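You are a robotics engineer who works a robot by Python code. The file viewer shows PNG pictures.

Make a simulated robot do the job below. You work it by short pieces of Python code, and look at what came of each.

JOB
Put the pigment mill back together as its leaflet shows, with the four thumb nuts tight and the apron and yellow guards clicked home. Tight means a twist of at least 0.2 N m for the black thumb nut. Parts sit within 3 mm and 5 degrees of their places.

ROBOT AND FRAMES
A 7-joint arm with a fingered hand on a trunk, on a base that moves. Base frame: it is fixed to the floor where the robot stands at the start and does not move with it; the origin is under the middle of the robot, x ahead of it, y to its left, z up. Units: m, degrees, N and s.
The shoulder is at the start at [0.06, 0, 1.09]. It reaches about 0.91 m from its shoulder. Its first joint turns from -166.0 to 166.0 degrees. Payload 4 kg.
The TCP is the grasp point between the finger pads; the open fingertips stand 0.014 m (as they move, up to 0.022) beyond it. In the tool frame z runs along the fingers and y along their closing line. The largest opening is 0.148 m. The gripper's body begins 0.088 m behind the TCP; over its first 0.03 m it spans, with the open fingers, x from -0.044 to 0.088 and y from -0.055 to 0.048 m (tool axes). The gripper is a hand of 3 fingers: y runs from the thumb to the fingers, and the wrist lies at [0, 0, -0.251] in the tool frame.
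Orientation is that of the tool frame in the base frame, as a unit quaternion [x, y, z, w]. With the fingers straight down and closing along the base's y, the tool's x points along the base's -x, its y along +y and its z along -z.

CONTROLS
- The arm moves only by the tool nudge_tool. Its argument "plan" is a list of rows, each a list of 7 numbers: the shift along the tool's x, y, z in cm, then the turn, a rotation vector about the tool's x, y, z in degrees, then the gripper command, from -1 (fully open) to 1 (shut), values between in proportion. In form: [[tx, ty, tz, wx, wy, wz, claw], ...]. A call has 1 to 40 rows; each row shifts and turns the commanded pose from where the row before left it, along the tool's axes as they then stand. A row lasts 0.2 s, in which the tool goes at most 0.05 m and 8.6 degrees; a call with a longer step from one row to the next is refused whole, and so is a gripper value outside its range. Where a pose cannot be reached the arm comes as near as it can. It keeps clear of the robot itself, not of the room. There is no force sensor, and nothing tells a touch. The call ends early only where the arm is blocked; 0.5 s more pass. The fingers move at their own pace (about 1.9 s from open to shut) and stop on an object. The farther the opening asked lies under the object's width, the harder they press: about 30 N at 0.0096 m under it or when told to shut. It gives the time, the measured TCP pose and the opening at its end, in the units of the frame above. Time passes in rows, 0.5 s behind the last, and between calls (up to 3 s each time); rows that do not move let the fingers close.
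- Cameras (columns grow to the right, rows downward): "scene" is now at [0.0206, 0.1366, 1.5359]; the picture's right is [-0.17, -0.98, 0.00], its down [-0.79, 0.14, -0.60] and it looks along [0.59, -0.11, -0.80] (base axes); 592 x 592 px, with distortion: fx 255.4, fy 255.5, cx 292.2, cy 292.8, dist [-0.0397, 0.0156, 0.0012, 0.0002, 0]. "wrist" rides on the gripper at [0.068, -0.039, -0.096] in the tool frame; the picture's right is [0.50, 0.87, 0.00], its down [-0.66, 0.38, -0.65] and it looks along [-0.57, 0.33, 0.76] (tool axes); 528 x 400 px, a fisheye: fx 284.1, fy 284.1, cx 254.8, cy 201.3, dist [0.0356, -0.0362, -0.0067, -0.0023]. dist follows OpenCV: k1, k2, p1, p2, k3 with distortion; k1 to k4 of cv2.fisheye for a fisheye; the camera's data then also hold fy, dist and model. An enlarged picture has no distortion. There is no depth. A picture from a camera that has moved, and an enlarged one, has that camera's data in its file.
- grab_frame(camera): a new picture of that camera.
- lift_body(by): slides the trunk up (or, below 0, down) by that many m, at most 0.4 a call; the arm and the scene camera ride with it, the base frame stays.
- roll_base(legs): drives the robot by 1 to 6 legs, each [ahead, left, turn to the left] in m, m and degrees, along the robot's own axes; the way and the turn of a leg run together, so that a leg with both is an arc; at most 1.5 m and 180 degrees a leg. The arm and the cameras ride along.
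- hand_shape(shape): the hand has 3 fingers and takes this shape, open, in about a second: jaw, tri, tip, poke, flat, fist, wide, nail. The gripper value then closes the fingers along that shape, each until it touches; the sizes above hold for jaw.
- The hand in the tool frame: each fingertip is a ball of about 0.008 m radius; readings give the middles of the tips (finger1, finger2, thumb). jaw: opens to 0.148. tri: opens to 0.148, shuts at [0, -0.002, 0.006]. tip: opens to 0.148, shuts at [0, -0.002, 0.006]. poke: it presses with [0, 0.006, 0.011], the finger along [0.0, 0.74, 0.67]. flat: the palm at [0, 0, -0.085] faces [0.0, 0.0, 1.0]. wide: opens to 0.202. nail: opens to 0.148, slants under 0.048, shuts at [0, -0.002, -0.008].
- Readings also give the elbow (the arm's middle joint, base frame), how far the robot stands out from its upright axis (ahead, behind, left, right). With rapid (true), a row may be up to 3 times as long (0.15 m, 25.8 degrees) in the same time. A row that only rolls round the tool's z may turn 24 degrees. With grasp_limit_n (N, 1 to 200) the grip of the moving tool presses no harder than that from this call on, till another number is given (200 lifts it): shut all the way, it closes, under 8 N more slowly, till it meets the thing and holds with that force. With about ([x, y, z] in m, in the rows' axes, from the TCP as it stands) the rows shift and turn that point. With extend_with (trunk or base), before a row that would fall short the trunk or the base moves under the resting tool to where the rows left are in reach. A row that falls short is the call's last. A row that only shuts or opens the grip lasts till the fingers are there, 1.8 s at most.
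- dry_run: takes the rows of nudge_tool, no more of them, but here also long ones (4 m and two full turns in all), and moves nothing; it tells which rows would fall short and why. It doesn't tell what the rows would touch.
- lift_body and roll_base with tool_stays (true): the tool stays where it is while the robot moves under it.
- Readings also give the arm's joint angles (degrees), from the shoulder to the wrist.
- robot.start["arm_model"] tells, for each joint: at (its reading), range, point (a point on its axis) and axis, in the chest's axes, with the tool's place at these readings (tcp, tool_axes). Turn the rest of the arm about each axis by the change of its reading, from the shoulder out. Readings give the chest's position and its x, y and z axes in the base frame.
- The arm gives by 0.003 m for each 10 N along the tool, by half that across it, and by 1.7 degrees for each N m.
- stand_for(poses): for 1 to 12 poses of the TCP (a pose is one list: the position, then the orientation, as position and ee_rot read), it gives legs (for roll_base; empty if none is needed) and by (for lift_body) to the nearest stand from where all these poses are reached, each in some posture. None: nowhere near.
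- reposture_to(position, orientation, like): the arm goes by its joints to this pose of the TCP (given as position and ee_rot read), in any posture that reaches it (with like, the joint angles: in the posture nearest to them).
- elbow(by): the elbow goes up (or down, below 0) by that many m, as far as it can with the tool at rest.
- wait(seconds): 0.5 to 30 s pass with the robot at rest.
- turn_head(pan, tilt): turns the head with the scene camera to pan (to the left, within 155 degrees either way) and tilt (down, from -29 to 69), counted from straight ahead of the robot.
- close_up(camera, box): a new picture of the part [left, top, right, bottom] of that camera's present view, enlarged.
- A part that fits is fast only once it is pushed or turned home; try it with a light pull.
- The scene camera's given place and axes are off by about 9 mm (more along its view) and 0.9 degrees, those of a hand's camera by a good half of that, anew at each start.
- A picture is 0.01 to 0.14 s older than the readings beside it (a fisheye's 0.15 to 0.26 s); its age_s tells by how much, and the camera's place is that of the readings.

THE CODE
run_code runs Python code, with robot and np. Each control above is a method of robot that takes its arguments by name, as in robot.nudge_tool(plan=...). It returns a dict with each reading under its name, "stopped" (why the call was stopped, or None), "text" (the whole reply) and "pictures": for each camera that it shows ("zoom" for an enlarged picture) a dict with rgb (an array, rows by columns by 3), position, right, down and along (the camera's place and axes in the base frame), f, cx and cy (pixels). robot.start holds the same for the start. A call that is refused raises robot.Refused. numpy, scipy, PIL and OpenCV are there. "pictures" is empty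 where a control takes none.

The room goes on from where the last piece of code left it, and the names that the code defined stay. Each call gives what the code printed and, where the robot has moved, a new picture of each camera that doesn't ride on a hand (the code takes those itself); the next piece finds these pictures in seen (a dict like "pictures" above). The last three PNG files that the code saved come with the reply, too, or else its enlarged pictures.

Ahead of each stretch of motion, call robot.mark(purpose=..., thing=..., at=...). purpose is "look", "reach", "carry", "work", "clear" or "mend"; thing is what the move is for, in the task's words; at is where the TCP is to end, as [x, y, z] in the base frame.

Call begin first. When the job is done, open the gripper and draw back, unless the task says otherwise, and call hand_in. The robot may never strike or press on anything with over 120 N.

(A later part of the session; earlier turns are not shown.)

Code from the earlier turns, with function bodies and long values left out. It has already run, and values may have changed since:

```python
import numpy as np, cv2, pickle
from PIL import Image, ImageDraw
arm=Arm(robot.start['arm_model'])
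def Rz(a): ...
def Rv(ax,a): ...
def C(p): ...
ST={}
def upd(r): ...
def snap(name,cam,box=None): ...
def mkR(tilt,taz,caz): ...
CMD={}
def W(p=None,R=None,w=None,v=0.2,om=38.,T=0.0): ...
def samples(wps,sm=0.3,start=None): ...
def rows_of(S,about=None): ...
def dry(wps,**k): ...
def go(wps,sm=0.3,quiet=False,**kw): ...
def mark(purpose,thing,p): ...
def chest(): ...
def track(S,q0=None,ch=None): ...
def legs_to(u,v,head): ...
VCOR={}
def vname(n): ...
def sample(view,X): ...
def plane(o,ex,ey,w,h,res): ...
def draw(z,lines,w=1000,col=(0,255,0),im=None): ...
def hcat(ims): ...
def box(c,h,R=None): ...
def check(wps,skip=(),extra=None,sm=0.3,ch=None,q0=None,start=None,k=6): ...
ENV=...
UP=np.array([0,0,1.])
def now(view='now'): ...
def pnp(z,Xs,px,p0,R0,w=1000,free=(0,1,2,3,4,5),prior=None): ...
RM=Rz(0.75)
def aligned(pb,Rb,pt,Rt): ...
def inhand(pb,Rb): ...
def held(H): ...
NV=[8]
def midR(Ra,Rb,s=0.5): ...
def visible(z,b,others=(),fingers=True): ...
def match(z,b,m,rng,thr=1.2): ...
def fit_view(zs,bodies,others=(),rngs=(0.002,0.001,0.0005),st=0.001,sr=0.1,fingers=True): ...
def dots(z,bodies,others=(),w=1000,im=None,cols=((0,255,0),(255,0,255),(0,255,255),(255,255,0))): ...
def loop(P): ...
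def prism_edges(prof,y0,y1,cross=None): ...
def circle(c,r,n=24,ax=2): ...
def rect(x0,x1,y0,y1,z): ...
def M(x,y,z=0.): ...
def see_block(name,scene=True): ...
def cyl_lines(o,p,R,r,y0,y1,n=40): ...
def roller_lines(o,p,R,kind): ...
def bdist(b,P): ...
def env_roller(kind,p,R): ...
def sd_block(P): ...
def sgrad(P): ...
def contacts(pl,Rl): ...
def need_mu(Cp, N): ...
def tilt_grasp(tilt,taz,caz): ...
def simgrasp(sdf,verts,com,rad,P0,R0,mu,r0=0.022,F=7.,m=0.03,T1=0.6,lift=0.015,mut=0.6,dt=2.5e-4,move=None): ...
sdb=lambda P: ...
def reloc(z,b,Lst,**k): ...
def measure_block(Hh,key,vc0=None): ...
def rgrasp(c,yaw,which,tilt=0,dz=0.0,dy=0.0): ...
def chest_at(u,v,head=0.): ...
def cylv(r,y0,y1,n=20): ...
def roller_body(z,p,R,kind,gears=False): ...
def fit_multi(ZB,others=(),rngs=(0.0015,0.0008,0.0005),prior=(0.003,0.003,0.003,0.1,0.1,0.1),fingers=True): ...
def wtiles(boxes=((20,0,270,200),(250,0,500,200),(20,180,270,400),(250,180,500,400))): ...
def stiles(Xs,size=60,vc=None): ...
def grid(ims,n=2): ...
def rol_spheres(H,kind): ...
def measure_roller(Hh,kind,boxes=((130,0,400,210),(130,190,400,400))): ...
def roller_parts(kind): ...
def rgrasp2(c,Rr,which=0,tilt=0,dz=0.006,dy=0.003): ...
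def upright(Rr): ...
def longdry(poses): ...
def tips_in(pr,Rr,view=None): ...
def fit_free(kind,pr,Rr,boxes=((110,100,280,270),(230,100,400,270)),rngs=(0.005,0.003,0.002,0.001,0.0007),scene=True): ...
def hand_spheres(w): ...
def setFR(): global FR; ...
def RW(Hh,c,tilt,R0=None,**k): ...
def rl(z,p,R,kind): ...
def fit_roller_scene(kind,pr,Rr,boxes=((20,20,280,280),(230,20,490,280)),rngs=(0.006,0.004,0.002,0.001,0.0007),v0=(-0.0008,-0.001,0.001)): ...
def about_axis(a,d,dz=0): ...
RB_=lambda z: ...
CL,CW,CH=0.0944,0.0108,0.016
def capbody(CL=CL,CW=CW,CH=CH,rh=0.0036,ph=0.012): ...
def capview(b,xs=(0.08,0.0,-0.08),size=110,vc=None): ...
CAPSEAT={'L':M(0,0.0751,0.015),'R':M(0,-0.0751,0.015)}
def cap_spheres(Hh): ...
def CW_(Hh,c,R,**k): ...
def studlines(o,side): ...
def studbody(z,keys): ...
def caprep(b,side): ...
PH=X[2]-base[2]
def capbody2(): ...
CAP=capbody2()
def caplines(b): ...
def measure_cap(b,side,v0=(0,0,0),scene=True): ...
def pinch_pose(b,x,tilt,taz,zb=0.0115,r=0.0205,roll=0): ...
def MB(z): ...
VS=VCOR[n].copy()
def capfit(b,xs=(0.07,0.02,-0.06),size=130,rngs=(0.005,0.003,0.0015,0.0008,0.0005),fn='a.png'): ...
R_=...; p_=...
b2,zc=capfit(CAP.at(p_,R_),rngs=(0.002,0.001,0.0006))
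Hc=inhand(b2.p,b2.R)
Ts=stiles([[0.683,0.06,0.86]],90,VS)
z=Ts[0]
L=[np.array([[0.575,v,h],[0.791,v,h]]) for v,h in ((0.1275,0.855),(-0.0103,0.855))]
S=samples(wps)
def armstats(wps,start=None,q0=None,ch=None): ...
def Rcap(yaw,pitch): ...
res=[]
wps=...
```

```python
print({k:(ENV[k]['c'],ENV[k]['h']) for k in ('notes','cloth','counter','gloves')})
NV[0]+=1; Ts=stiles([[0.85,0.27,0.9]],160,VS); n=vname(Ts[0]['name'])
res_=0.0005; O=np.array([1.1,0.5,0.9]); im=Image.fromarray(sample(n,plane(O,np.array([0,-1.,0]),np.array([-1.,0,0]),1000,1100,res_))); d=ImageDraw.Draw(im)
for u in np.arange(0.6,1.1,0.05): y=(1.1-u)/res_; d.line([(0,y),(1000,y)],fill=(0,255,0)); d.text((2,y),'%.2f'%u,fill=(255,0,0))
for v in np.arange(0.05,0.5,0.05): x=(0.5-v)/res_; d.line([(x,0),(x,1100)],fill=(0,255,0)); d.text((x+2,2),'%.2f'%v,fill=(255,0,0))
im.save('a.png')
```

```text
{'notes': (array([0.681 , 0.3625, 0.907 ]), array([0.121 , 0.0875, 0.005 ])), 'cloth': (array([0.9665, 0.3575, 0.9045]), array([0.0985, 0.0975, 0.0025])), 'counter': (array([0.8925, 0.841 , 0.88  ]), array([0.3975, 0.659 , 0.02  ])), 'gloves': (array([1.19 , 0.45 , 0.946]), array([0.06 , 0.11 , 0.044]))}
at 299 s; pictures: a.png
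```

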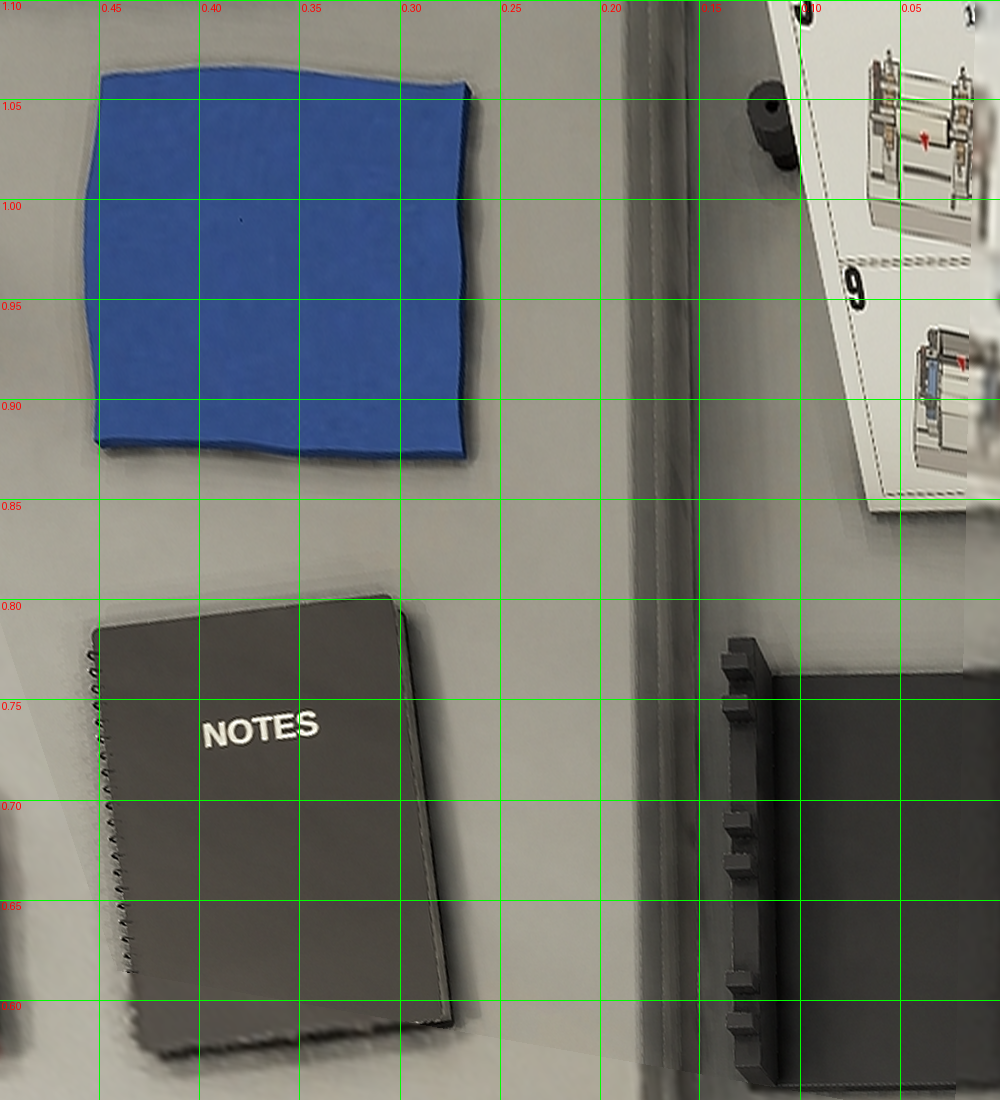

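```python
fm=lambda a:{kk:(round(float(v),3) if np.ndim(v)==0 else v) for kk,v in a.items()}
for y1,pt in ((176,0),(170,0),(165,0),(170,-8),(165,-8)):
    w1=[CW_(Hc,[1.07,-0.465,0.95],Rcap((y1+180)/2,3),v=0.14),CW_(Hc,[0.86,-0.43,1.035],Rcap(y1,pt),v=0.16)]
    a=armstats(w1); S=samples(w1); q=track(S)[-1][0]; d=np.array([0.004,0.245,0]); st=(S[-1][0]+d,S[-1][1],0.008); ch=chest_at(0.286,0,0)
    w2=[CW_(Hc,[0.86,0.09,1.03],Rcap(186,pt),v=0.17),CW_(Hc,[0.842,0.22,0.97],Rcap(190,0),v=0.15),CW_(Hc,[0.84,0.226,0.915],Rcap(190,0),v=0.1)]
    print(y1,pt,fm(a)); print('    ',fm(armstats(w2,st,q,ch)))
```

```text
176 0 {'n': 14.0, 'err': 0.0, 'elv': -0.388, 'elz': 1.146, 'q2': 12.863, 'q4': 122.144, 'rate': 8.463, 'travel': 277.035, 'qend': array([ 63.,  13.,  38., 122.,  76.,  13., -33.]), 'el': array([ 0.41, -0.33,  1.41])}
     {'n': 18.0, 'err': 0.0, 'elv': -0.083, 'elz': 1.344, 'q2': 4.045, 'q4': 131.92, 'rate': 37.608, 'travel': 519.624, 'qend': array([-77.,  38., -53., 130., 164.,  21., -66.]), 'el': array([0.42, 0.21, 1.34])}
170 0 {'n': 14.0, 'err': 0.0, 'elv': -0.394, 'elz': 1.146, 'q2': 15.197, 'q4': 123.758, 'rate': 8.771, 'travel': 302.442, 'qend': array([ 76.,  15.,  56., 124.,  68.,   1., -21.]), 'el': array([ 0.4 , -0.34,  1.41])}
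     {'n': 17.0, 'err': 0.0, 'elv': -0.101, 'elz': 1.316, 'q2': 15.593, 'q4': 131.937, 'rate': 7.426, 'travel': 256.906, 'qend': array([ 20.,  45.,  63., 130.,  53., -53.,   5.]), 'el': array([ 0.59, -0.06,  1.32])}
165 0 {'n': 14.0, 'err': 0.0, 'elv': -0.389, 'elz': 1.146, 'q2': 13.094, 'q4': 124.596, 'rate': 9.007, 'travel': 303.059, 'qend': array([ 70.,  13.,  51., 125.,  62.,  -3.,  -9.]), 'el': array([ 0.4 , -0.33,  1.41])}
     {'n': 17.0, 'err': 0.0, 'elv': -0.084, 'elz': 1.325, 'q2': 10.128, 'q4': 131.952, 'rate': 6.69, 'travel': 240.199, 'qend': array([ 18.,  43.,  60., 130.,  53., -51.,   7.]), 'el': array([ 0.59, -0.05,  1.32])}
170 -8 {'n': 14.0, 'err': 0.0, 'elv': -0.378, 'elz': 1.146, 'q2': 10.801, 'q4': 116.268, 'rate': 8.732, 'travel': 266.303, 'qend': array([ 15.,  11., -11., 116.,  44.,  19.,  10.]), 'el': array([ 0.43, -0.28,  1.41])}
     {'n': 18.0, 'err': 0.0, 'elv': -0.032, 'elz': 1.357, 'q2': 5.105, 'q4': 129.748, 'rate': 14.188, 'travel': 382.382, 'qend': array([-71.,  33., -45., 130.,  -3., -20.,  98.]), 'el': array([0.44, 0.19, 1.36])}
165 -8 {'n': 14.0, 'err': 0.0, 'elv': -0.376, 'elz': 1.146, 'q2': 10.853, 'q4': 116.982, 'rate': 8.967, 'travel': 305.333, 'qend': array([  2.,  11., -23., 117.,  40.,  16.,  20.]), 'el': array([ 0.44, -0.26,  1.41])}
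     {'n': 18.0, 'err': 0.0, 'elv': -0.018, 'elz': 1.365, 'q2': 5.458, 'q4': 129.75, 'rate': 9.36, 'travel': 300.503, 'qend': array([-65.,  31., -38., 130.,   7., -20.,  85.]), 'el': array([0.45, 0.17, 1.37])}
at 299 s; pictures: none, as the robot has not moved
```

```python
w1=[CW_(Hc,[1.07,-0.465,0.95],Rcap(175,3),v=0.13),CW_(Hc,[0.86,-0.43,1.035],Rcap(170,0),v=0.15),W(T=0.4)]
check(w1,extra=cap_spheres(Hc))
mark('carry','second blue cap',[0.825,0.222,0.925])
go(w1); print(ST['fingertips'],ST['width'])
b2,zc=capfit(CAP.at(*held(Hc)))
```

```text
16 rows; ik err 0.0 mm q end [ 76.  15.  56. 124.  68.   1. -21.] | table 11(held@0), tray 22(th@0), wallB 28(held@0), wallR 34(f2@0), leaflet 36(cam@6), hopper 45(held@4)
err mm [-1.0274  0.6337 -0.1955] deg [ 0.0117 -0.0209 -0.0017]
t 302.5 stopped None p [ 0.8418 -0.4272  1.0557] z [ 0.742  -0.1123 -0.6609] y [ 0.144  -0.9362  0.3207] w 0.0239 jaw
  q [76.9, 15.2, 56.6, 124.1, 67.0, 1.0, -20.3] elbow [ 0.3962 -0.3422  1.4069] tips [[0.0054, 0.0017, 0.0003], [-0.0145, 0.0091, 0.0036], [-0.0004, -0.0175, 0.0039]]
[[0.0054, 0.0017, 0.0003], [-0.0145, 0.0091, 0.0036], [-0.0004, -0.0175, 0.0039]] 0.0239
exact-cmd mm [-0.97 -0.46  0.91] deg [-0.1   0.02  0.01]
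fit: n [49, 54, 86] moved mm [-0.54  0.26 -0.67] deg [ 0.2   2.11 -0.23] sd [0.04 0.07 0.08] [0.16 0.06 0.04] cost 0.35
[ 0.8595 -0.4297  1.0343] [  0.17  -2.11 169.77]
tips in cap [[13.7, 0.3, 25.1], [20.1, 15.6, 11.5], [19.8, -14.5, 12.4]]
at 302 s; pictures: scene, a.png
```

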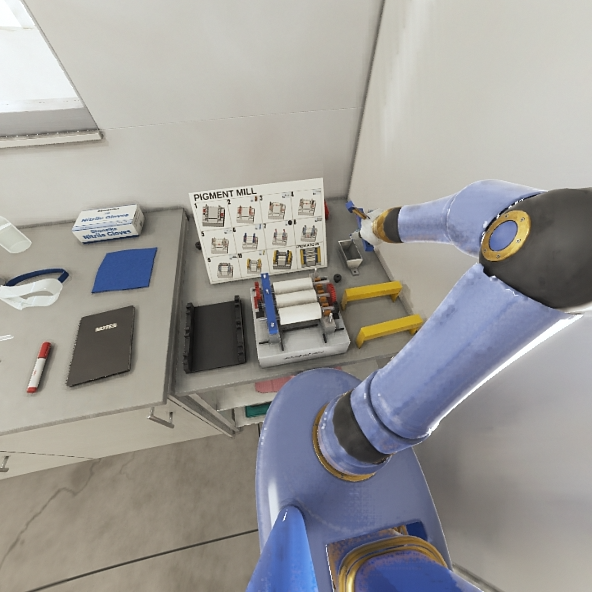

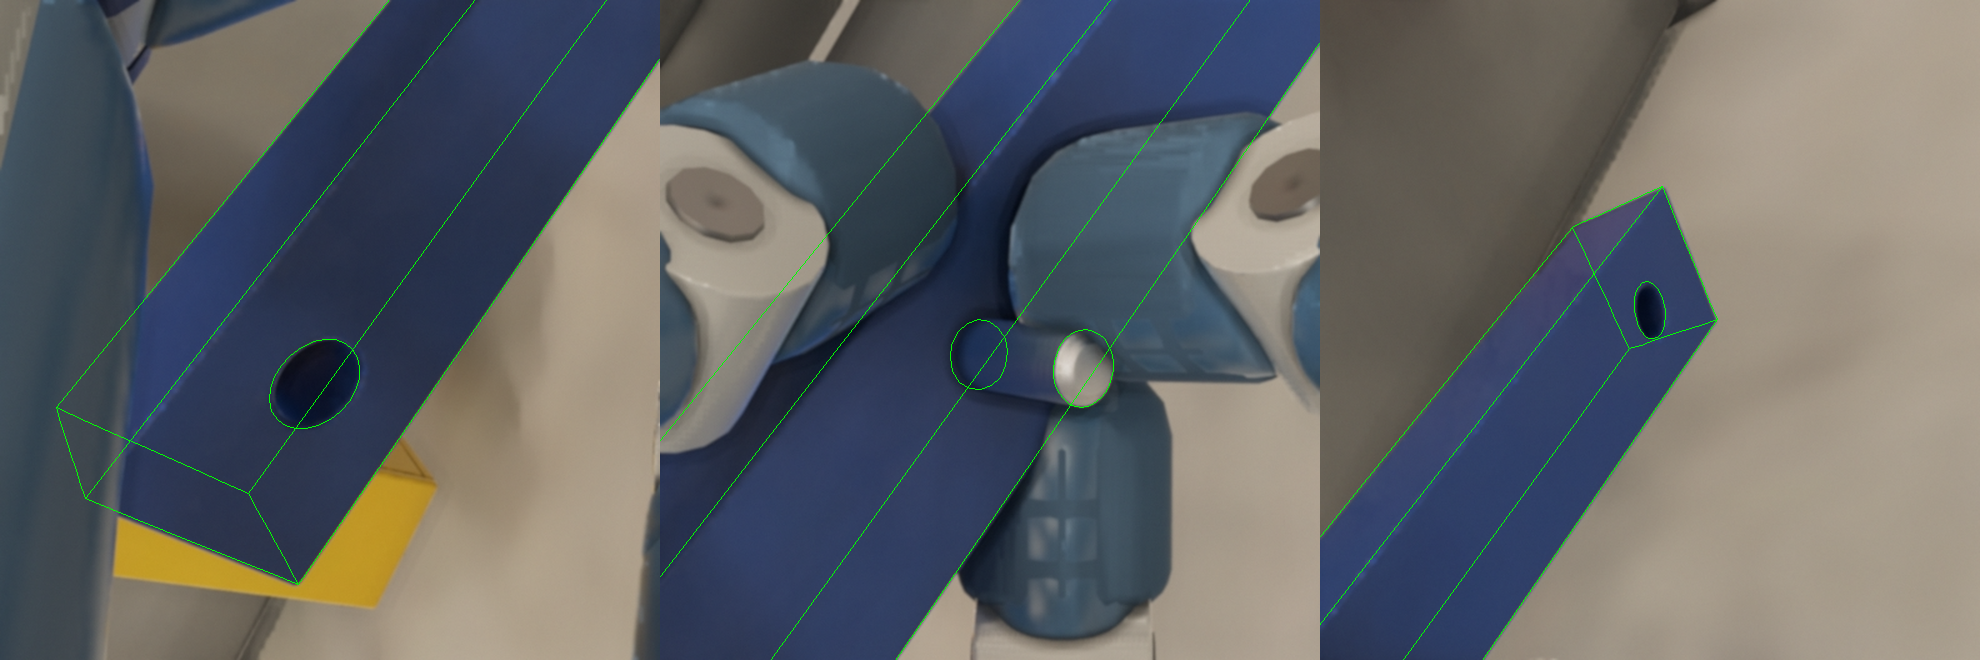

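```python
Hc=inhand(b2.p,b2.R)
NV[0]+=1; TG=stiles([[0.71,-0.39,0.9],[0.71,-0.48,0.9],[0.59,-0.39,0.9],[0.59,-0.48,0.9],[0.92,-0.435,0.87],[0.6,-0.19,0.93]],60,VS); VG=vname(TG[0]['name'])
grid([draw(z,[],660) for z in TG],3).save('a.png')
r=upd(robot.roll_base(legs=legs_to(0.285,-0.003,0))); print(r['text'][:200])
x,y,h=ST['robot x, y, heading']; print(C([x,y,0]),h-11.5)
snap('now','wrist'); CMD['p'],CMD['R']=now(); print(CMD['p'],ST['fingertips'])
```

```text
t: 310.5
position: [0.8754, -0.0606, 1.0565]
ee_rot: [0.884, 0.223, 0.404, 0.08]
width: 0.0243
shape: jaw
fingertips: [[0.0058, 0.0036, 0.001], [-0.0151, 0.0096, 0.0041], [-0.0004, -0.0175, 0.0039]]
j
[ 0.2853 -0.052   0.    ] 0.1999999999999993
[ 0.8458 -0.235   1.0566] [[0.0058, 0.0036, 0.001], [-0.0151, 0.0096, 0.0041], [-0.0004, -0.0175, 0.0039]]
at 310 s; pictures: scene, a.png
```

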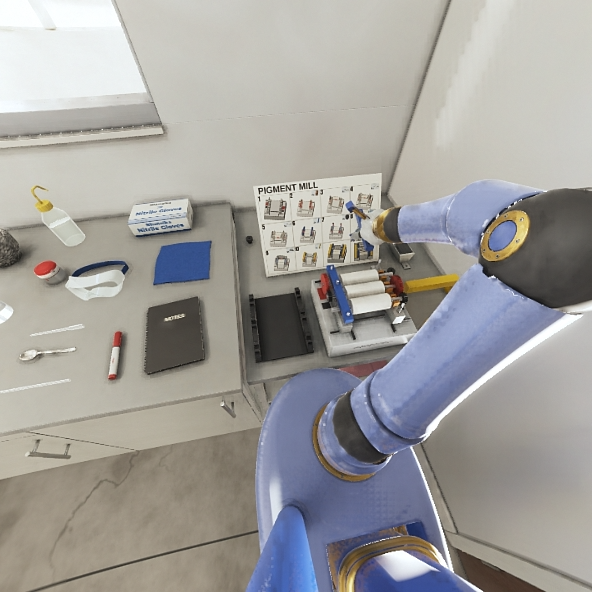

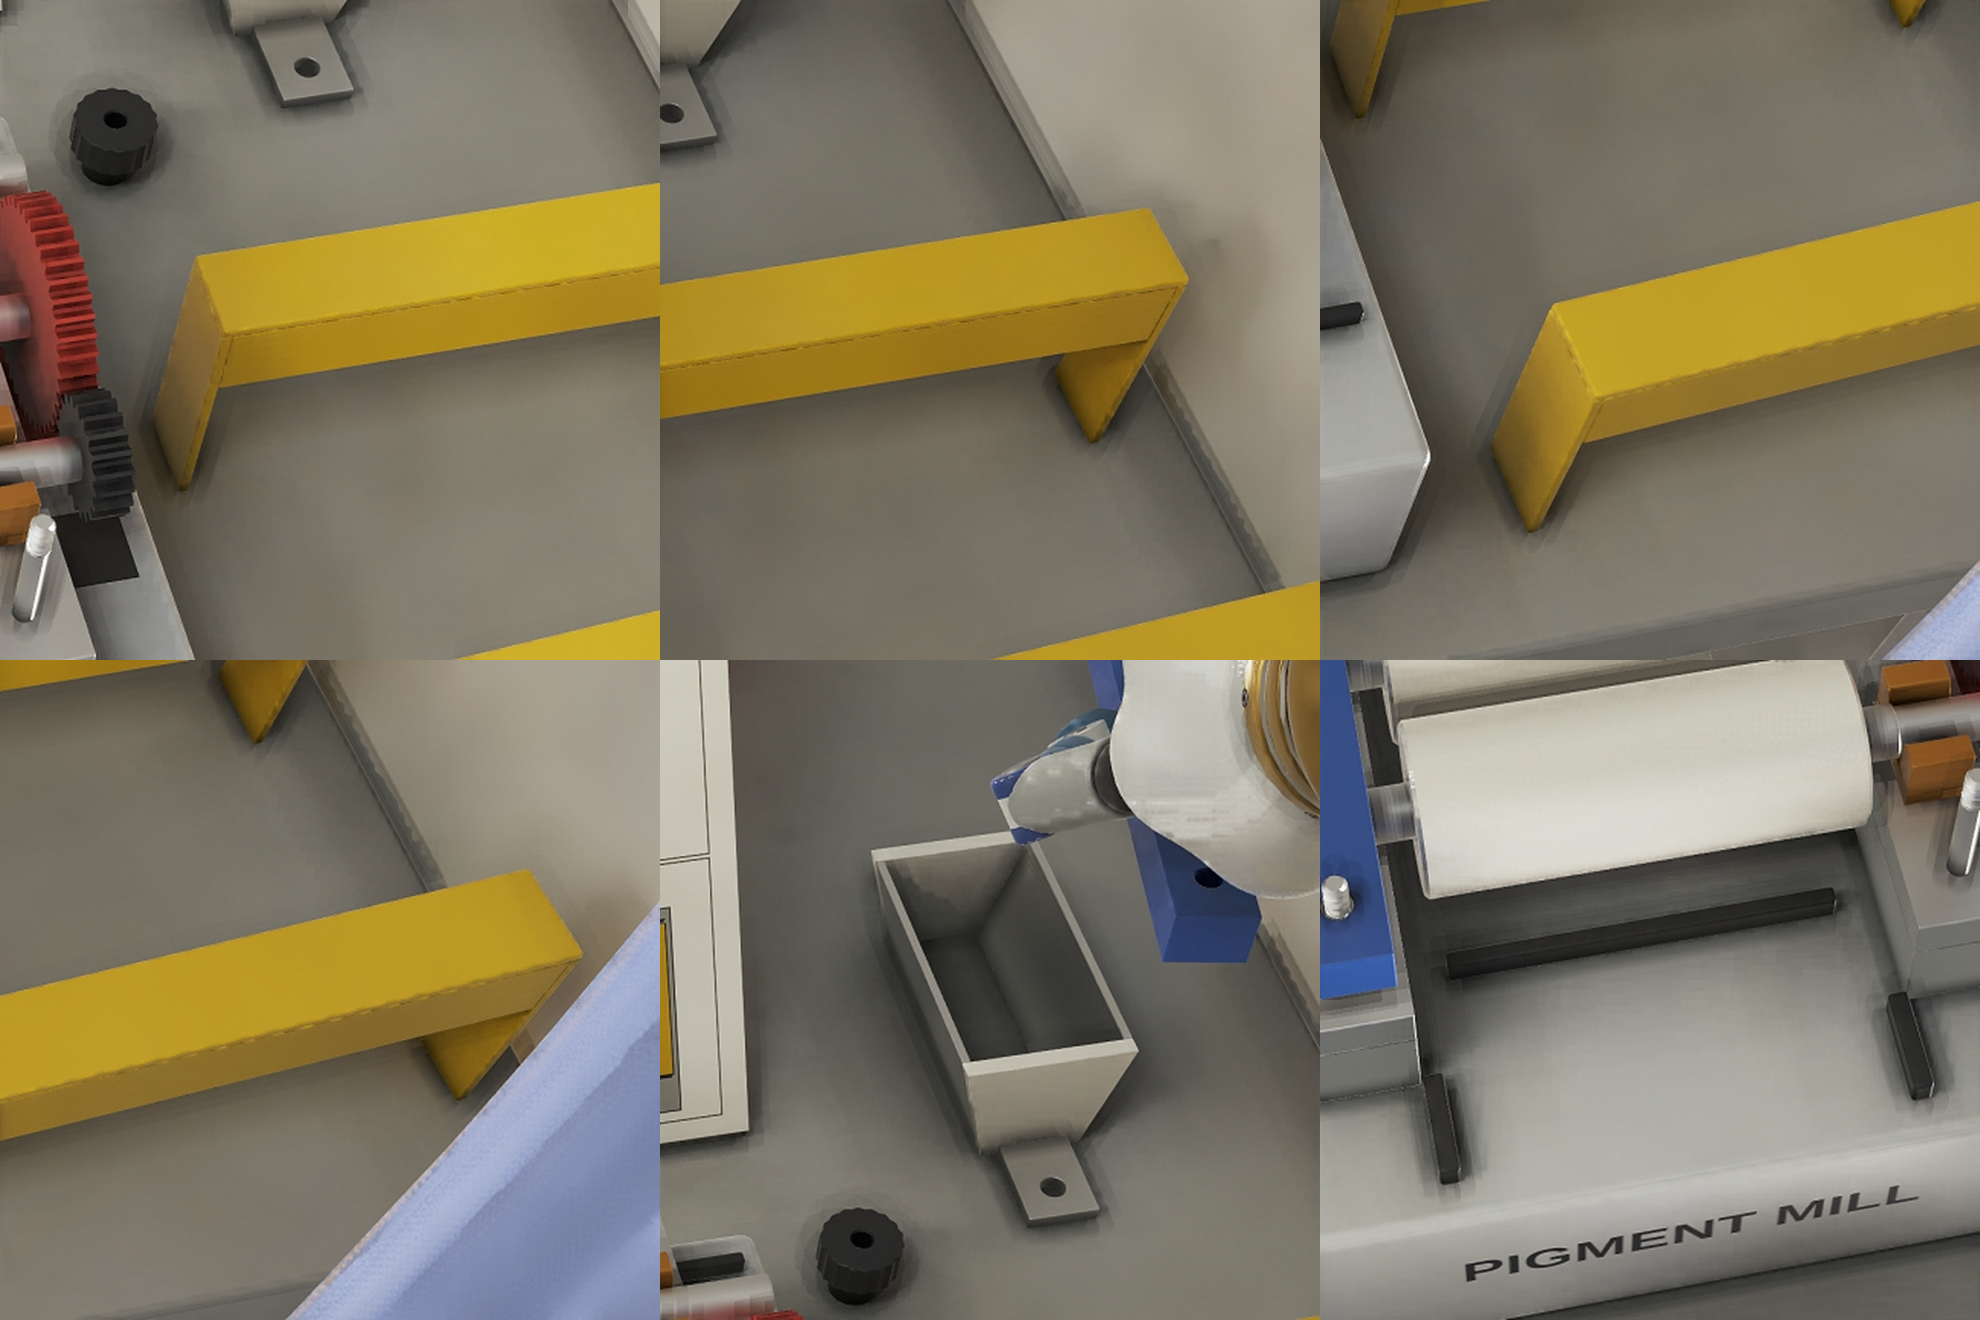

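```python
print(r['stopped']); print(r['text'][330:])
NV[0]+=1; Ts=stiles([M(0,0.07,0.01),M(0,-0.07,0.01)],60,VS); n=vname(Ts[0]['name'])
fit_view(Ts,MB(Ts[0]),rngs=(0.005,0.003,0.002,0.001,0.0007),st=0.004,sr=0.05,fingers=False); VS=VCOR[n].copy(); print(VS)
hcat([dots(z,MB(z),w=800) for z in Ts]).save('a.png')
```

```text
stopped in leg 1: the robot was blocked (the scanner: something stands in the base's way); the commanded pose is now the measured one
.065]
robot x, y, heading: [0.2899, 0.0059, 11.7]
stands out: [0.582, 0.344, 0.323, 0.303]
chest position: [0.2896, 0.0051, 1.0899]
chest axes: [[0.9794, 0.2019, -0.0001], [-0.2019, 0.9794, 0.0015], [0.0004, -0.0014, 1.0]]
head pan, tilt: [-10.1, 53.0]
stopped in leg 1: the robot was blocked (the scanner: something stands in the base's way); the commanded pose is now the measured one
view s111 n 1943 shift mm [-0.46  2.63 -0.08] deg [-0.05 -0.04 -0.03] cost 0.48
[-0.0033  0.0029 -0.0025 -0.0019 -0.0053  0.0001]
at 310 s; pictures: a.png
```

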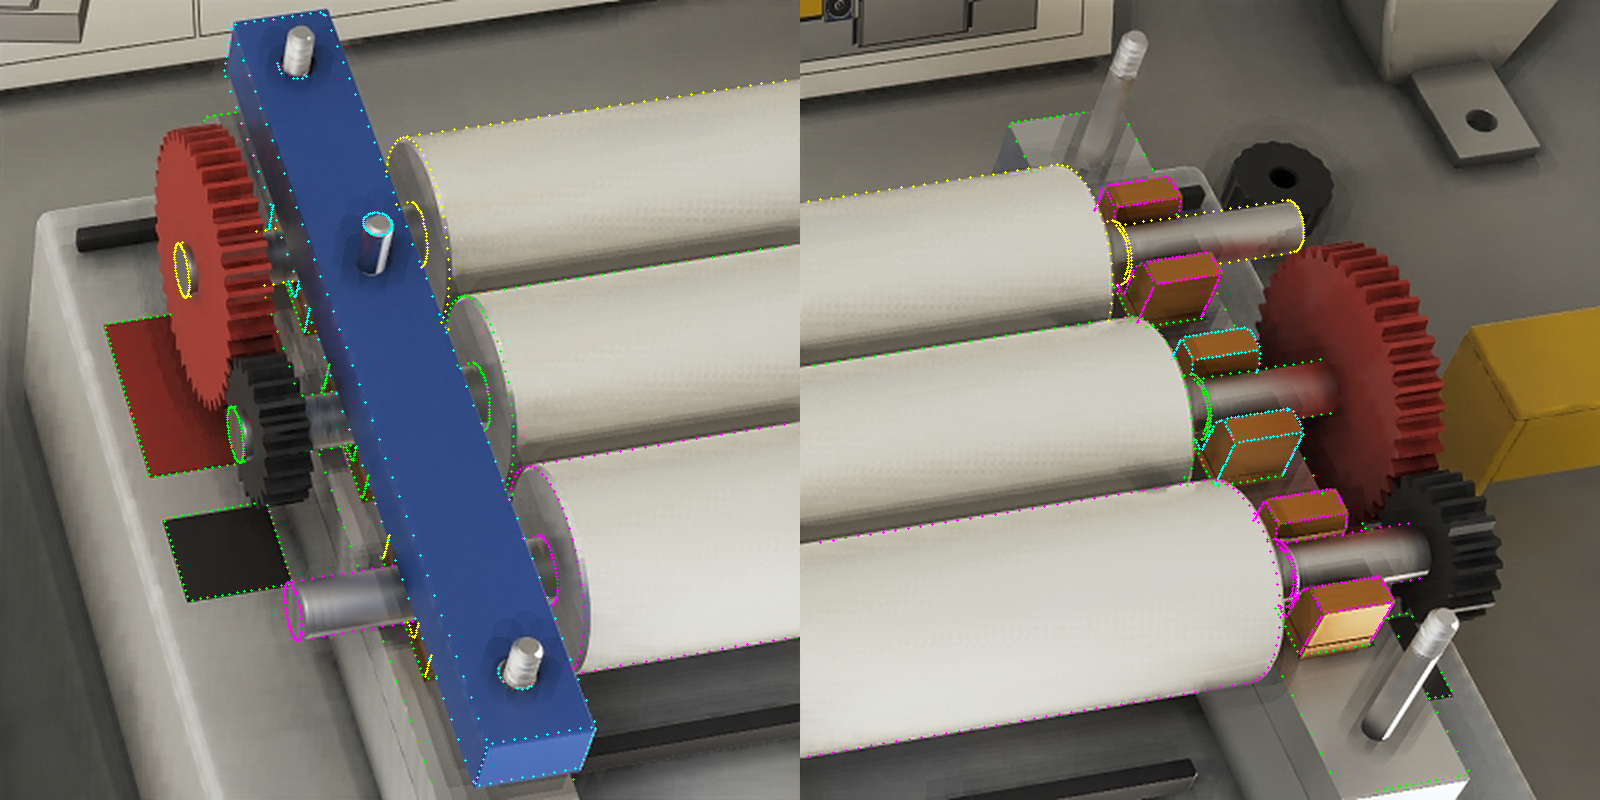

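```python
w2=[CW_(Hc,[0.858,0.09,1.03],Rcap(186,0),v=0.17),CW_(Hc,[0.842,0.22,0.97],Rcap(190,0),v=0.15),CW_(Hc,[0.84,0.226,0.915],Rcap(190,0),v=0.09),W(T=0.5)]
print(fm(armstats(w2))); check(w2,extra=cap_spheres(Hc))
r=robot.dry_run(plan=rows_of(samples(w2))); print(r['text'])
```

```text
{'n': 22.0, 'err': 0.0, 'elv': -0.157, 'elz': 1.302, 'q2': 14.981, 'q4': 132.944, 'rate': 8.895, 'travel': 292.964, 'qend': array([ 10.,  48.,  60., 125.,  54., -58.,   7.]), 'el': array([ 0.61, -0.07,  1.3 ])}
22 rows; ik err 0.0 mm q end [ 10.  48.  60. 125.  54. -58.   7.] | cloth 14(held@20), counter 15(held@20), rib 15(held@8), leaflet 27(held@10), notes 28(th@20), studL1 36(held@4)
every row is in reach
fingertips at the last pose, as now bent (base frame): [[0.766, 0.386, 0.94], [0.765, 0.369, 0.926], [0.753, 0.398, 0.927]]
at 310 s; pictures: scene
```

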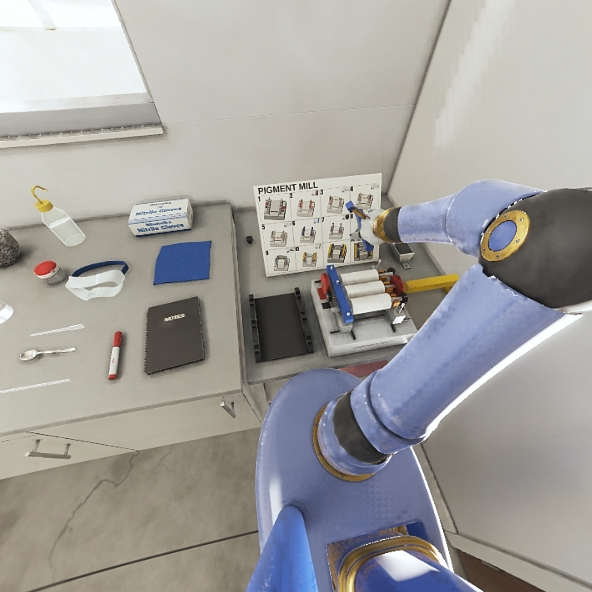

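```python
go(w2); print(ST['fingertips'],ST['width'])
b2,zc=capfit(CAP.at(*held(Hc)))
Ts=stiles([[0.88,0.23,0.91],[0.79,0.22,0.91]],50,VS); hcat([draw(z,caplines(b2),800) for z in Ts]).save('b.png')
```

```text
err mm [ 0.4521  2.494  -0.8291] deg [-0.1262  0.154   0.2864]
t 315.4 stopped None p [0.8235 0.2243 0.9351] z [ 0.7555  0.1594 -0.6354] y [ 0.4523 -0.8286  0.3299] w 0.0244 jaw
  q [9.7, 47.4, 59.8, 124.6, 54.1, -57.3, 7.0] elbow [ 0.6082 -0.0657  1.3049] tips [[0.0058, 0.0036, 0.001], [-0.0136, 0.0101, 0.0047], [0.0005, -0.0169, 0.0038]]
[[0.0058, 0.0036, 0.001], [-0.0136, 0.0101, 0.0047], [0.0005, -0.0169, 0.0038]] 0.0244
exact-cmd mm [-0.31  1.78 -0.48] deg [-0.08  0.12  0.28]
fit: n [51, 46, 92] moved mm [-0.35 -0.1  -0.73] deg [0.32 2.72 0.84] sd [0.05 0.07 0.08] [0.16 0.06 0.04] cost 0.37
[0.8396 0.2259 0.9143] [  -0.81   -2.62 -169.14]
tips in cap [[13.2, 1.2, 25.7], [18.9, 15.6, 11.9], [19.3, -14.8, 13.0]]
at 315 s; pictures: scene, a.png, b.png
```

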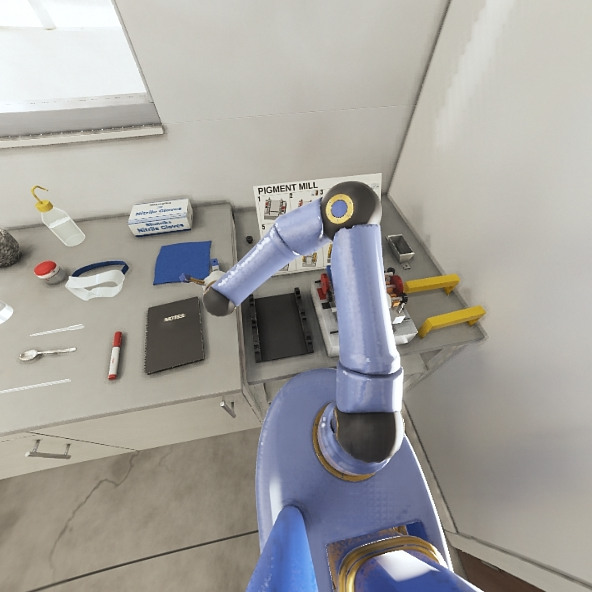

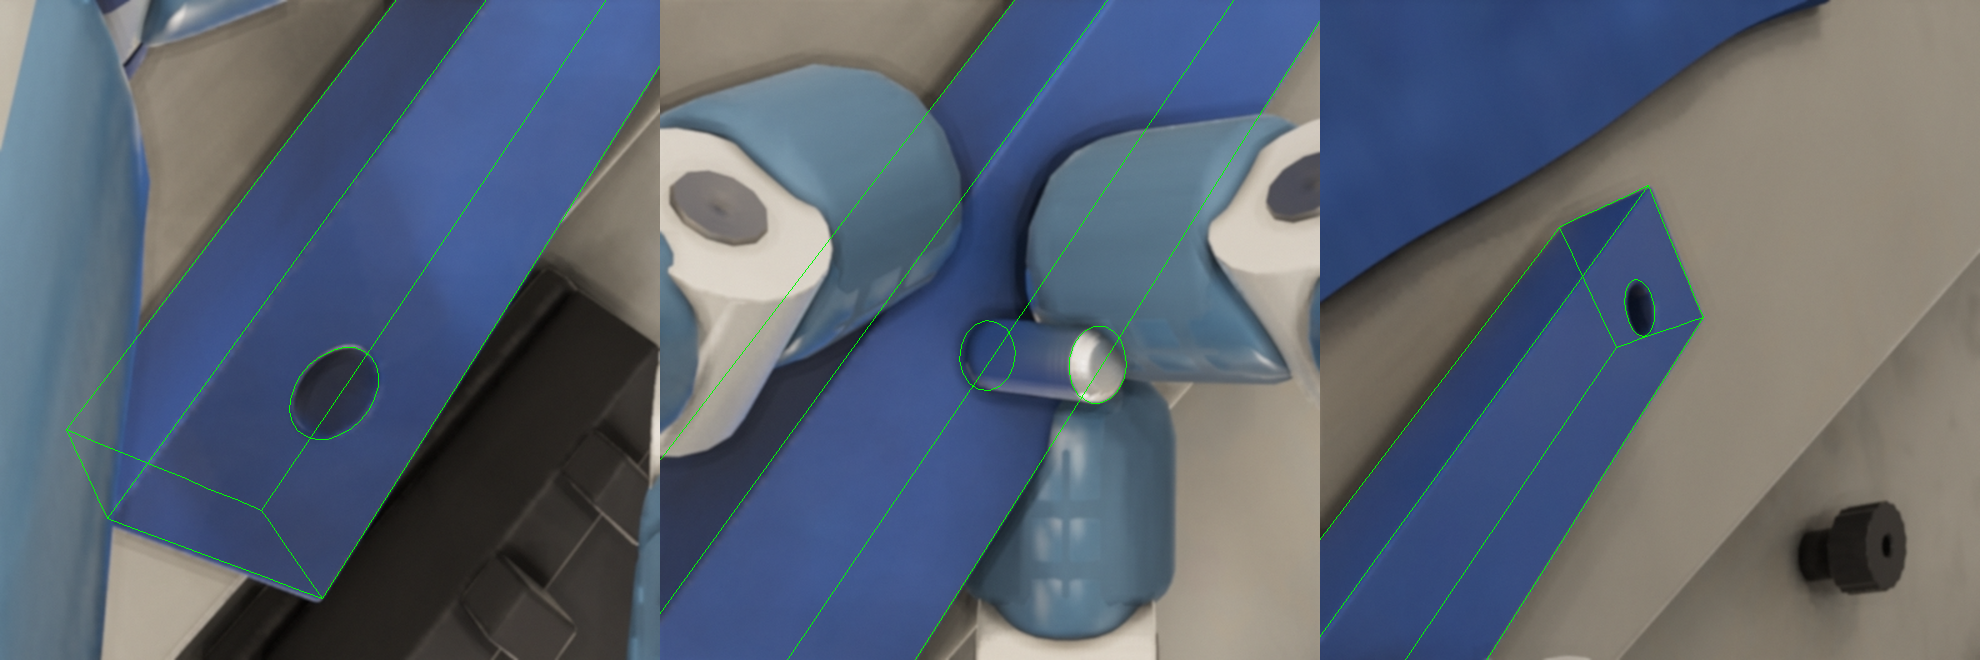

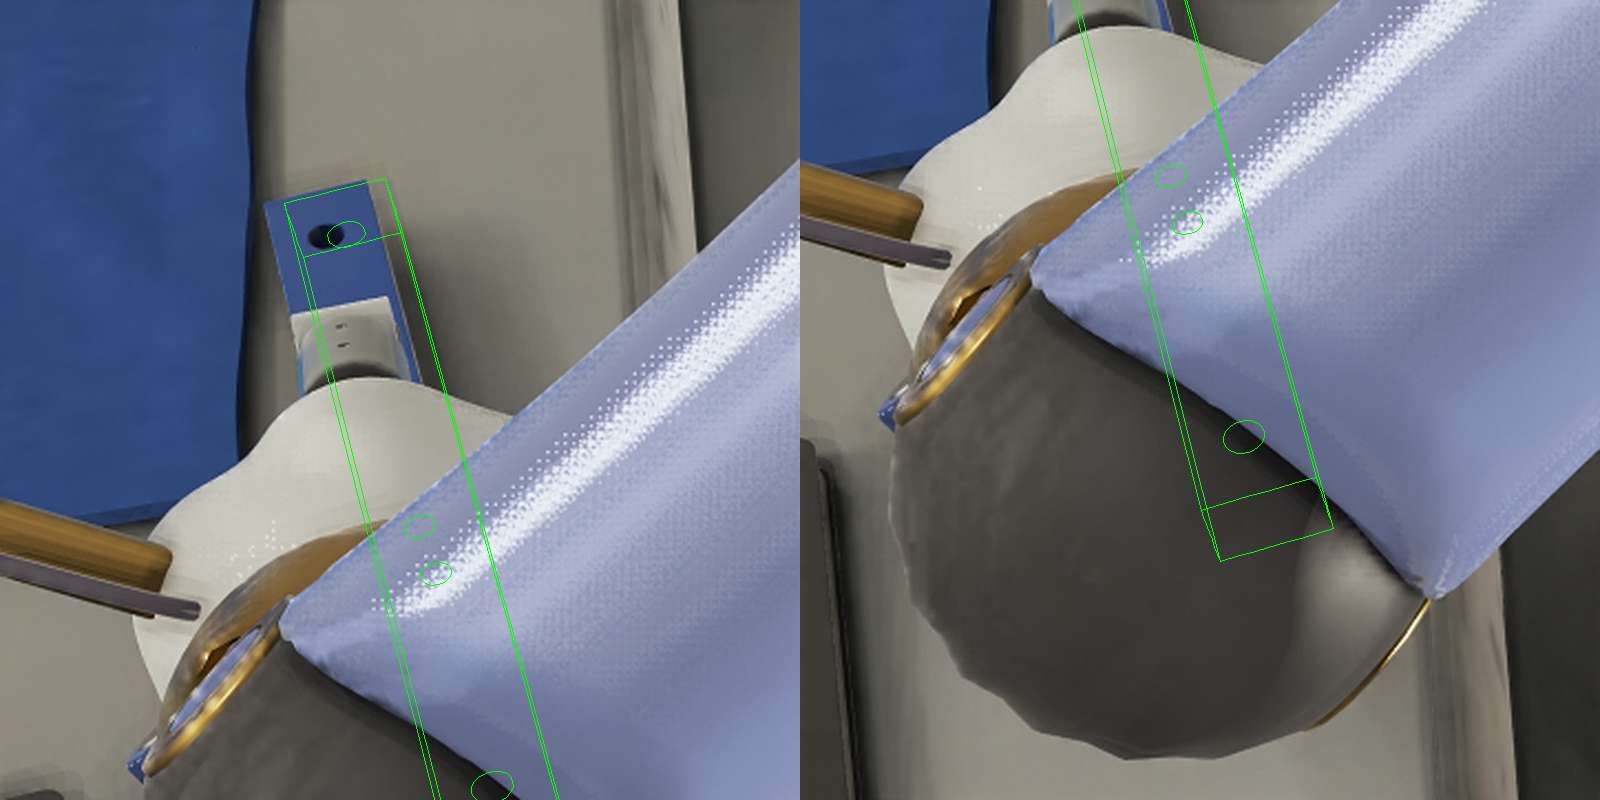

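```python
dv=np.array([0,0.002,0]); CMD['p']=CMD['p']+dv; b2=CAP.at(b2.p+dv,b2.R)
bC=CAP.at([0.84,0.228,0.900],Rz(190.9))
pD,RD=aligned(b2.p,b2.R,bC.p+0.0012*UP,bC.R)
def cap_grasp(b,which,side=1,x=0.0,zb=0.0095):
    """single finger on the cap's +y side (side=1); which: 0 thumb, 1 f1, 2 f2"""
    a=np.degrees(np.arctan2(b.R[1,0],b.R[0,0]))+90*side
    return b.p+b.R@np.array([x,-side*0.0062,zb+0.006]),mkR(0,0,a-(60,-60,180)[which])
for which,sgn in ((2,1),(0,-1)):
    pg,Rg=cap_grasp(bC,which); Hn=(Rg.T@(bC.p-pg),Rg.T@bC.R)
    tot=169.85 if sgn>0 else -190.15
    wps=[W(pD,RD),W(pD+[0,0,0.03]),W(pg+0.04*UP,midR(RD,Rg,0.8)),W(pg+0.02*UP,Rg),W(pg)]
    a=armstats(wps); print(which,fm(a))
    wps+=[W(pg+0.05*UP),CW_(Hn,[0.78,0.08,1.03],Rz(190.9+tot*0.3)),CW_(Hn,[0.72,-0.12,1.05],Rz(190.9+tot*0.7)),CW_(Hn,CAPSEAT['R']+0.045*UP,RM),CW_(Hn,CAPSEAT['R']+0.015*UP,RM)]
    print('  ',fm(armstats(wps)))
```

```text
2 {'n': 12.0, 'err': 0.0, 'elv': -0.075, 'elz': 1.223, 'q2': 41.782, 'q4': 124.989, 'rate': 17.665, 'travel': 349.833, 'qend': array([   2.,   64.,   65.,   72.,  123.,  -76., -100.]), 'el': array([ 0.65, -0.03,  1.22])}
   {'n': 36.0, 'err': 0.761, 'elv': -0.33, 'elz': 1.09, 'q2': 41.618, 'q4': 124.999, 'rate': 18.844, 'travel': 778.762, 'qend': array([  61.,   93.,  125.,   72.,  102., -115., -172.]), 'el': array([ 0.54, -0.33,  1.09])}
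0 {'n': 24.0, 'err': 0.0, 'elv': -0.086, 'elz': 1.292, 'q2': 26.49, 'q4': 126.155, 'rate': 17.327, 'travel': 523.755, 'qend': array([-33.,  47.,  -6.,  72.,   5.,  61., -74.]), 'el': array([0.57, 0.1 , 1.29])}
   {'n': 52.0, 'err': 0.0, 'elv': -0.086, 'elz': 1.298, 'q2': 9.658, 'q4': 126.163, 'rate': 18.5, 'travel': 831.579, 'qend': array([-12.,  22., -54., 110.,  21.,  58.,  38.]), 'el': array([ 0.49, -0.05,  1.39])}
at 315 s; pictures: none, as the robot has not moved
```

```python
go([W(pD+0.004*UP,RD,v=0.03,om=8),W(pD,v=0.015)],quiet=True)
mark('clear','second blue cap',pD+0.035*UP)
go([W(pD+0.0015*UP,w=0.036,T=0.6),W(T=0.2)],sm=0.2,quiet=True); print(ST['fingertips'])
ENV['capF']=box(bC.p+0.008*UP,[CL,CW,0.008],bC.R); ENV['pinF']=box(bC.p+bC.R@[0.0226,0,0.023],[0.003,0.003,0.008],bC.R)
b2,zc=capfit(bC)
pg,Rg=cap_grasp(bC,0)
wps=[W(CMD['p']+[0,0,0.03],v=0.08),W(pg+0.048*UP,midR(RD,Rg,0.75),0.046,om=41),W(pg+0.03*UP,Rg,om=41),W(T=0.5)]
check(wps); print(fm(armstats(wps))); dry(wps)
```

```text
err mm [ 0.3428  0.5599 -1.3688] deg [ 0.2164 -0.1181  0.186 ]
err mm [ 0.2813 -0.2439 -0.2688] deg [ 0.3162 -0.0952  0.2374]
[[0.0211, 0.0125, 0.0067], [-0.021, 0.0119, 0.0061], [-0.0002, -0.0255, 0.0052]]
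exact-cmd mm [-0.53  1.05 -0.42] deg [ 0.25 -0.21  0.14]
fit: n [59, 67, 92] moved mm [-0.57  0.57  0.33] deg [-0.7  -0.26  1.24] sd [0.04 0.06 0.07] [0.16 0.06 0.03] cost 0.34
[0.8394 0.2286 0.9003] [   0.74    0.11 -167.86]
tips in cap [[-2.4, 3.6, 38.8], [21.2, 20.9, 8.5], [19.9, -21.8, 11.3]]
25 rows; ik err 0.0 mm q end [-34.  45.  -8.  71.   6.  65. -74.] | counter 0(f2@0), pinF 1(th@11), capF 3(f2@0), notes 10(th@0), cloth 25(f2@23), rack1 30(f2@0)
{'n': 25.0, 'err': 0.0, 'elv': -0.088, 'elz': 1.289, 'q2': 25.775, 'q4': 126.105, 'rate': 22.571, 'travel': 547.527, 'qend': array([-34.,  45.,  -8.,  71.,   6.,  65., -74.]), 'el': array([0.56, 0.09, 1.3 ])}
25 rows: every row is in reach
fingertips at the last pose, as now bent (base frame): [[0.75, 0.401, 0.939], [0.789, 0.417, 0.939], [0.785, 0.373, 0.939]]
at 319 s; pictures: scene, a.png
```

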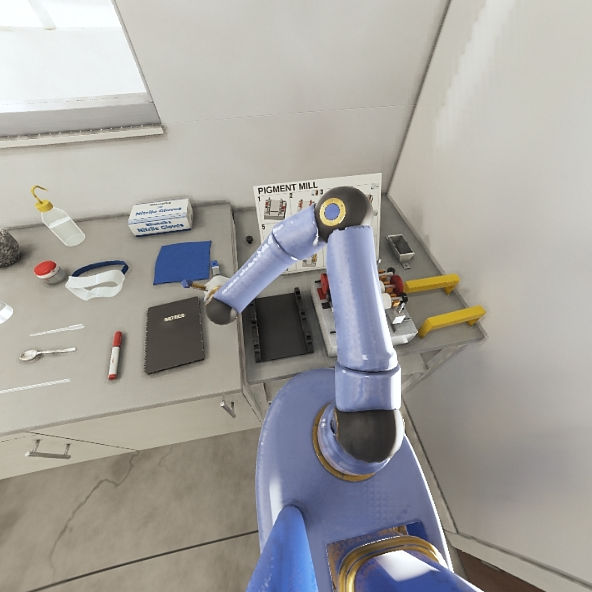

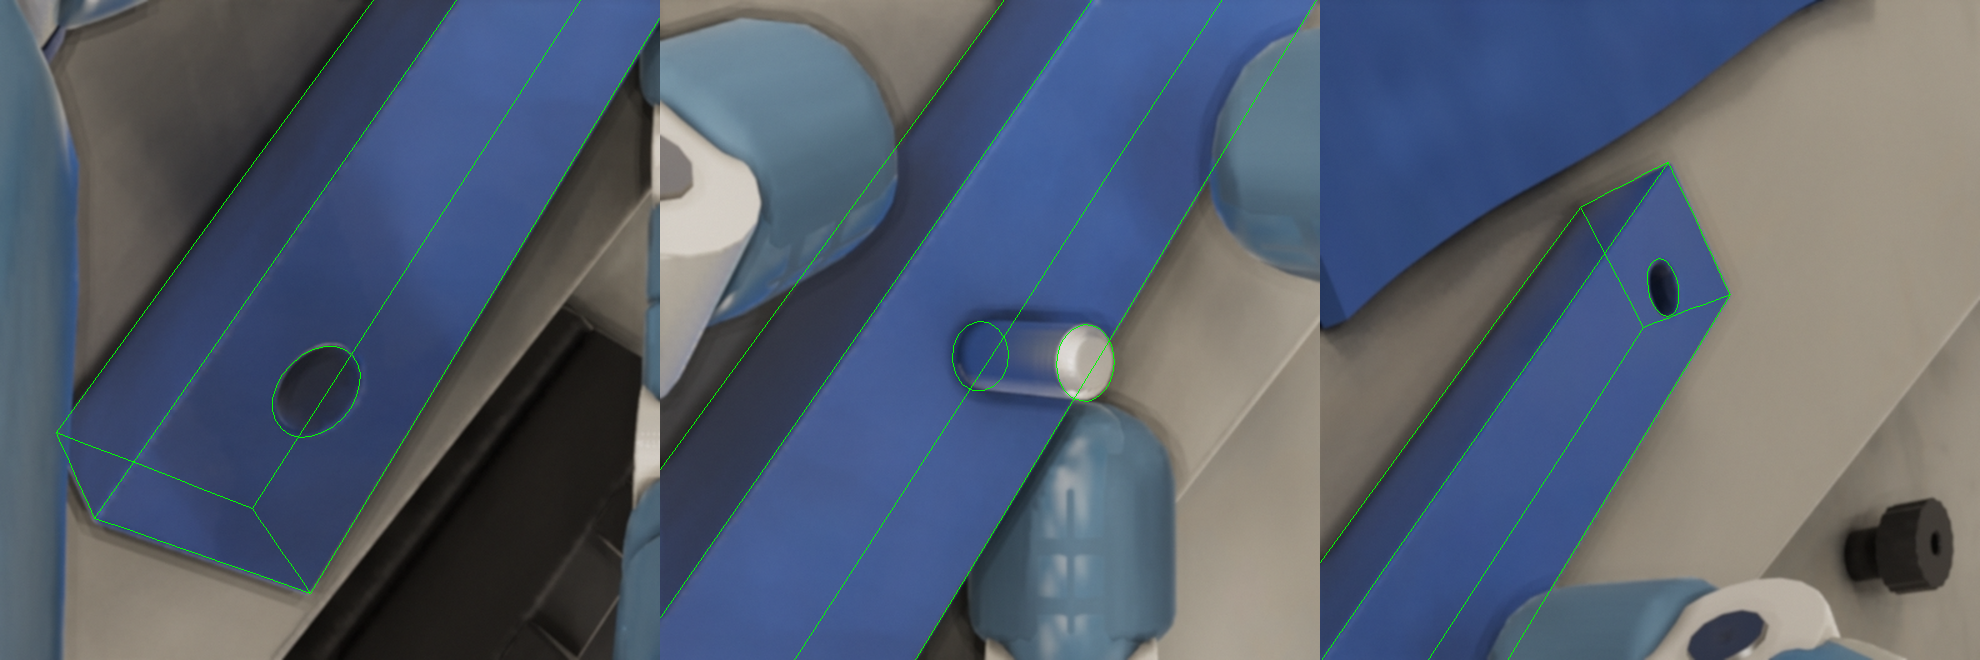

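```python
bC=CAP.at([0.8394,0.2286,0.9002],Rz(192.1)); pg,Rg=cap_grasp(bC,0)
wps=[W(CMD['p']+[0.004,0,0.044],v=0.09),W(pg+0.052*UP,midR(RD,Rg,0.75),0.046,om=41),W(pg+0.028*UP,Rg,om=41),W(T=0.6)]
check(wps)
mark('reach','second blue cap',pg)
go(wps)
b2,zc=capfit(bC,xs=(0.07,0.0,-0.07),rngs=(0.003,0.0015,0.0008,0.0005))
```

```text
27 rows; ik err 0.0 mm q end [-34.  45.  -7.  71.   6.  64. -75.] | counter 0(f2@0), capF 3(f2@0), pinF 8(th@12), notes 10(th@0), cloth 24(f2@24), rack1 30(f2@0)
err mm [-0.4845  1.5868 -1.4   ] deg [ 0.      0.     -0.0587]
t 324.8 stopped None p [0.8376 0.2362 0.9423] z [ 0.  0. -1.] y [-0.2086  0.978   0.    ] w 0.0456 jaw
  q [-32.6, 44.9, -4.4, 71.1, 3.4, 64.1, -73.9] elbow [0.5676 0.0905 1.3043] tips [[0.0269, 0.0144, 0.0053], [-0.0268, 0.015, 0.0055], [0.0006, -0.0302, 0.0061]]
exact-cmd mm [ 0.13  0.72 -0.55] deg [ 0.03 -0.02 -0.02]
fit: n [71, 81, 84] moved mm [ 0.62 -1.44  0.61] deg [ 0.66  0.01 -0.06] sd [0.04 0.05 0.08] [0.13 0.05 0.03] cost 0.36
[0.84   0.2272 0.9008] [  -0.65    0.13 -167.97]
tips in cap [[27.1, -22.5, 37.4], [-26.6, -23.2, 37.1], [0.8, 22.0, 37.0]]
at 325 s; pictures: scene, a.png
```

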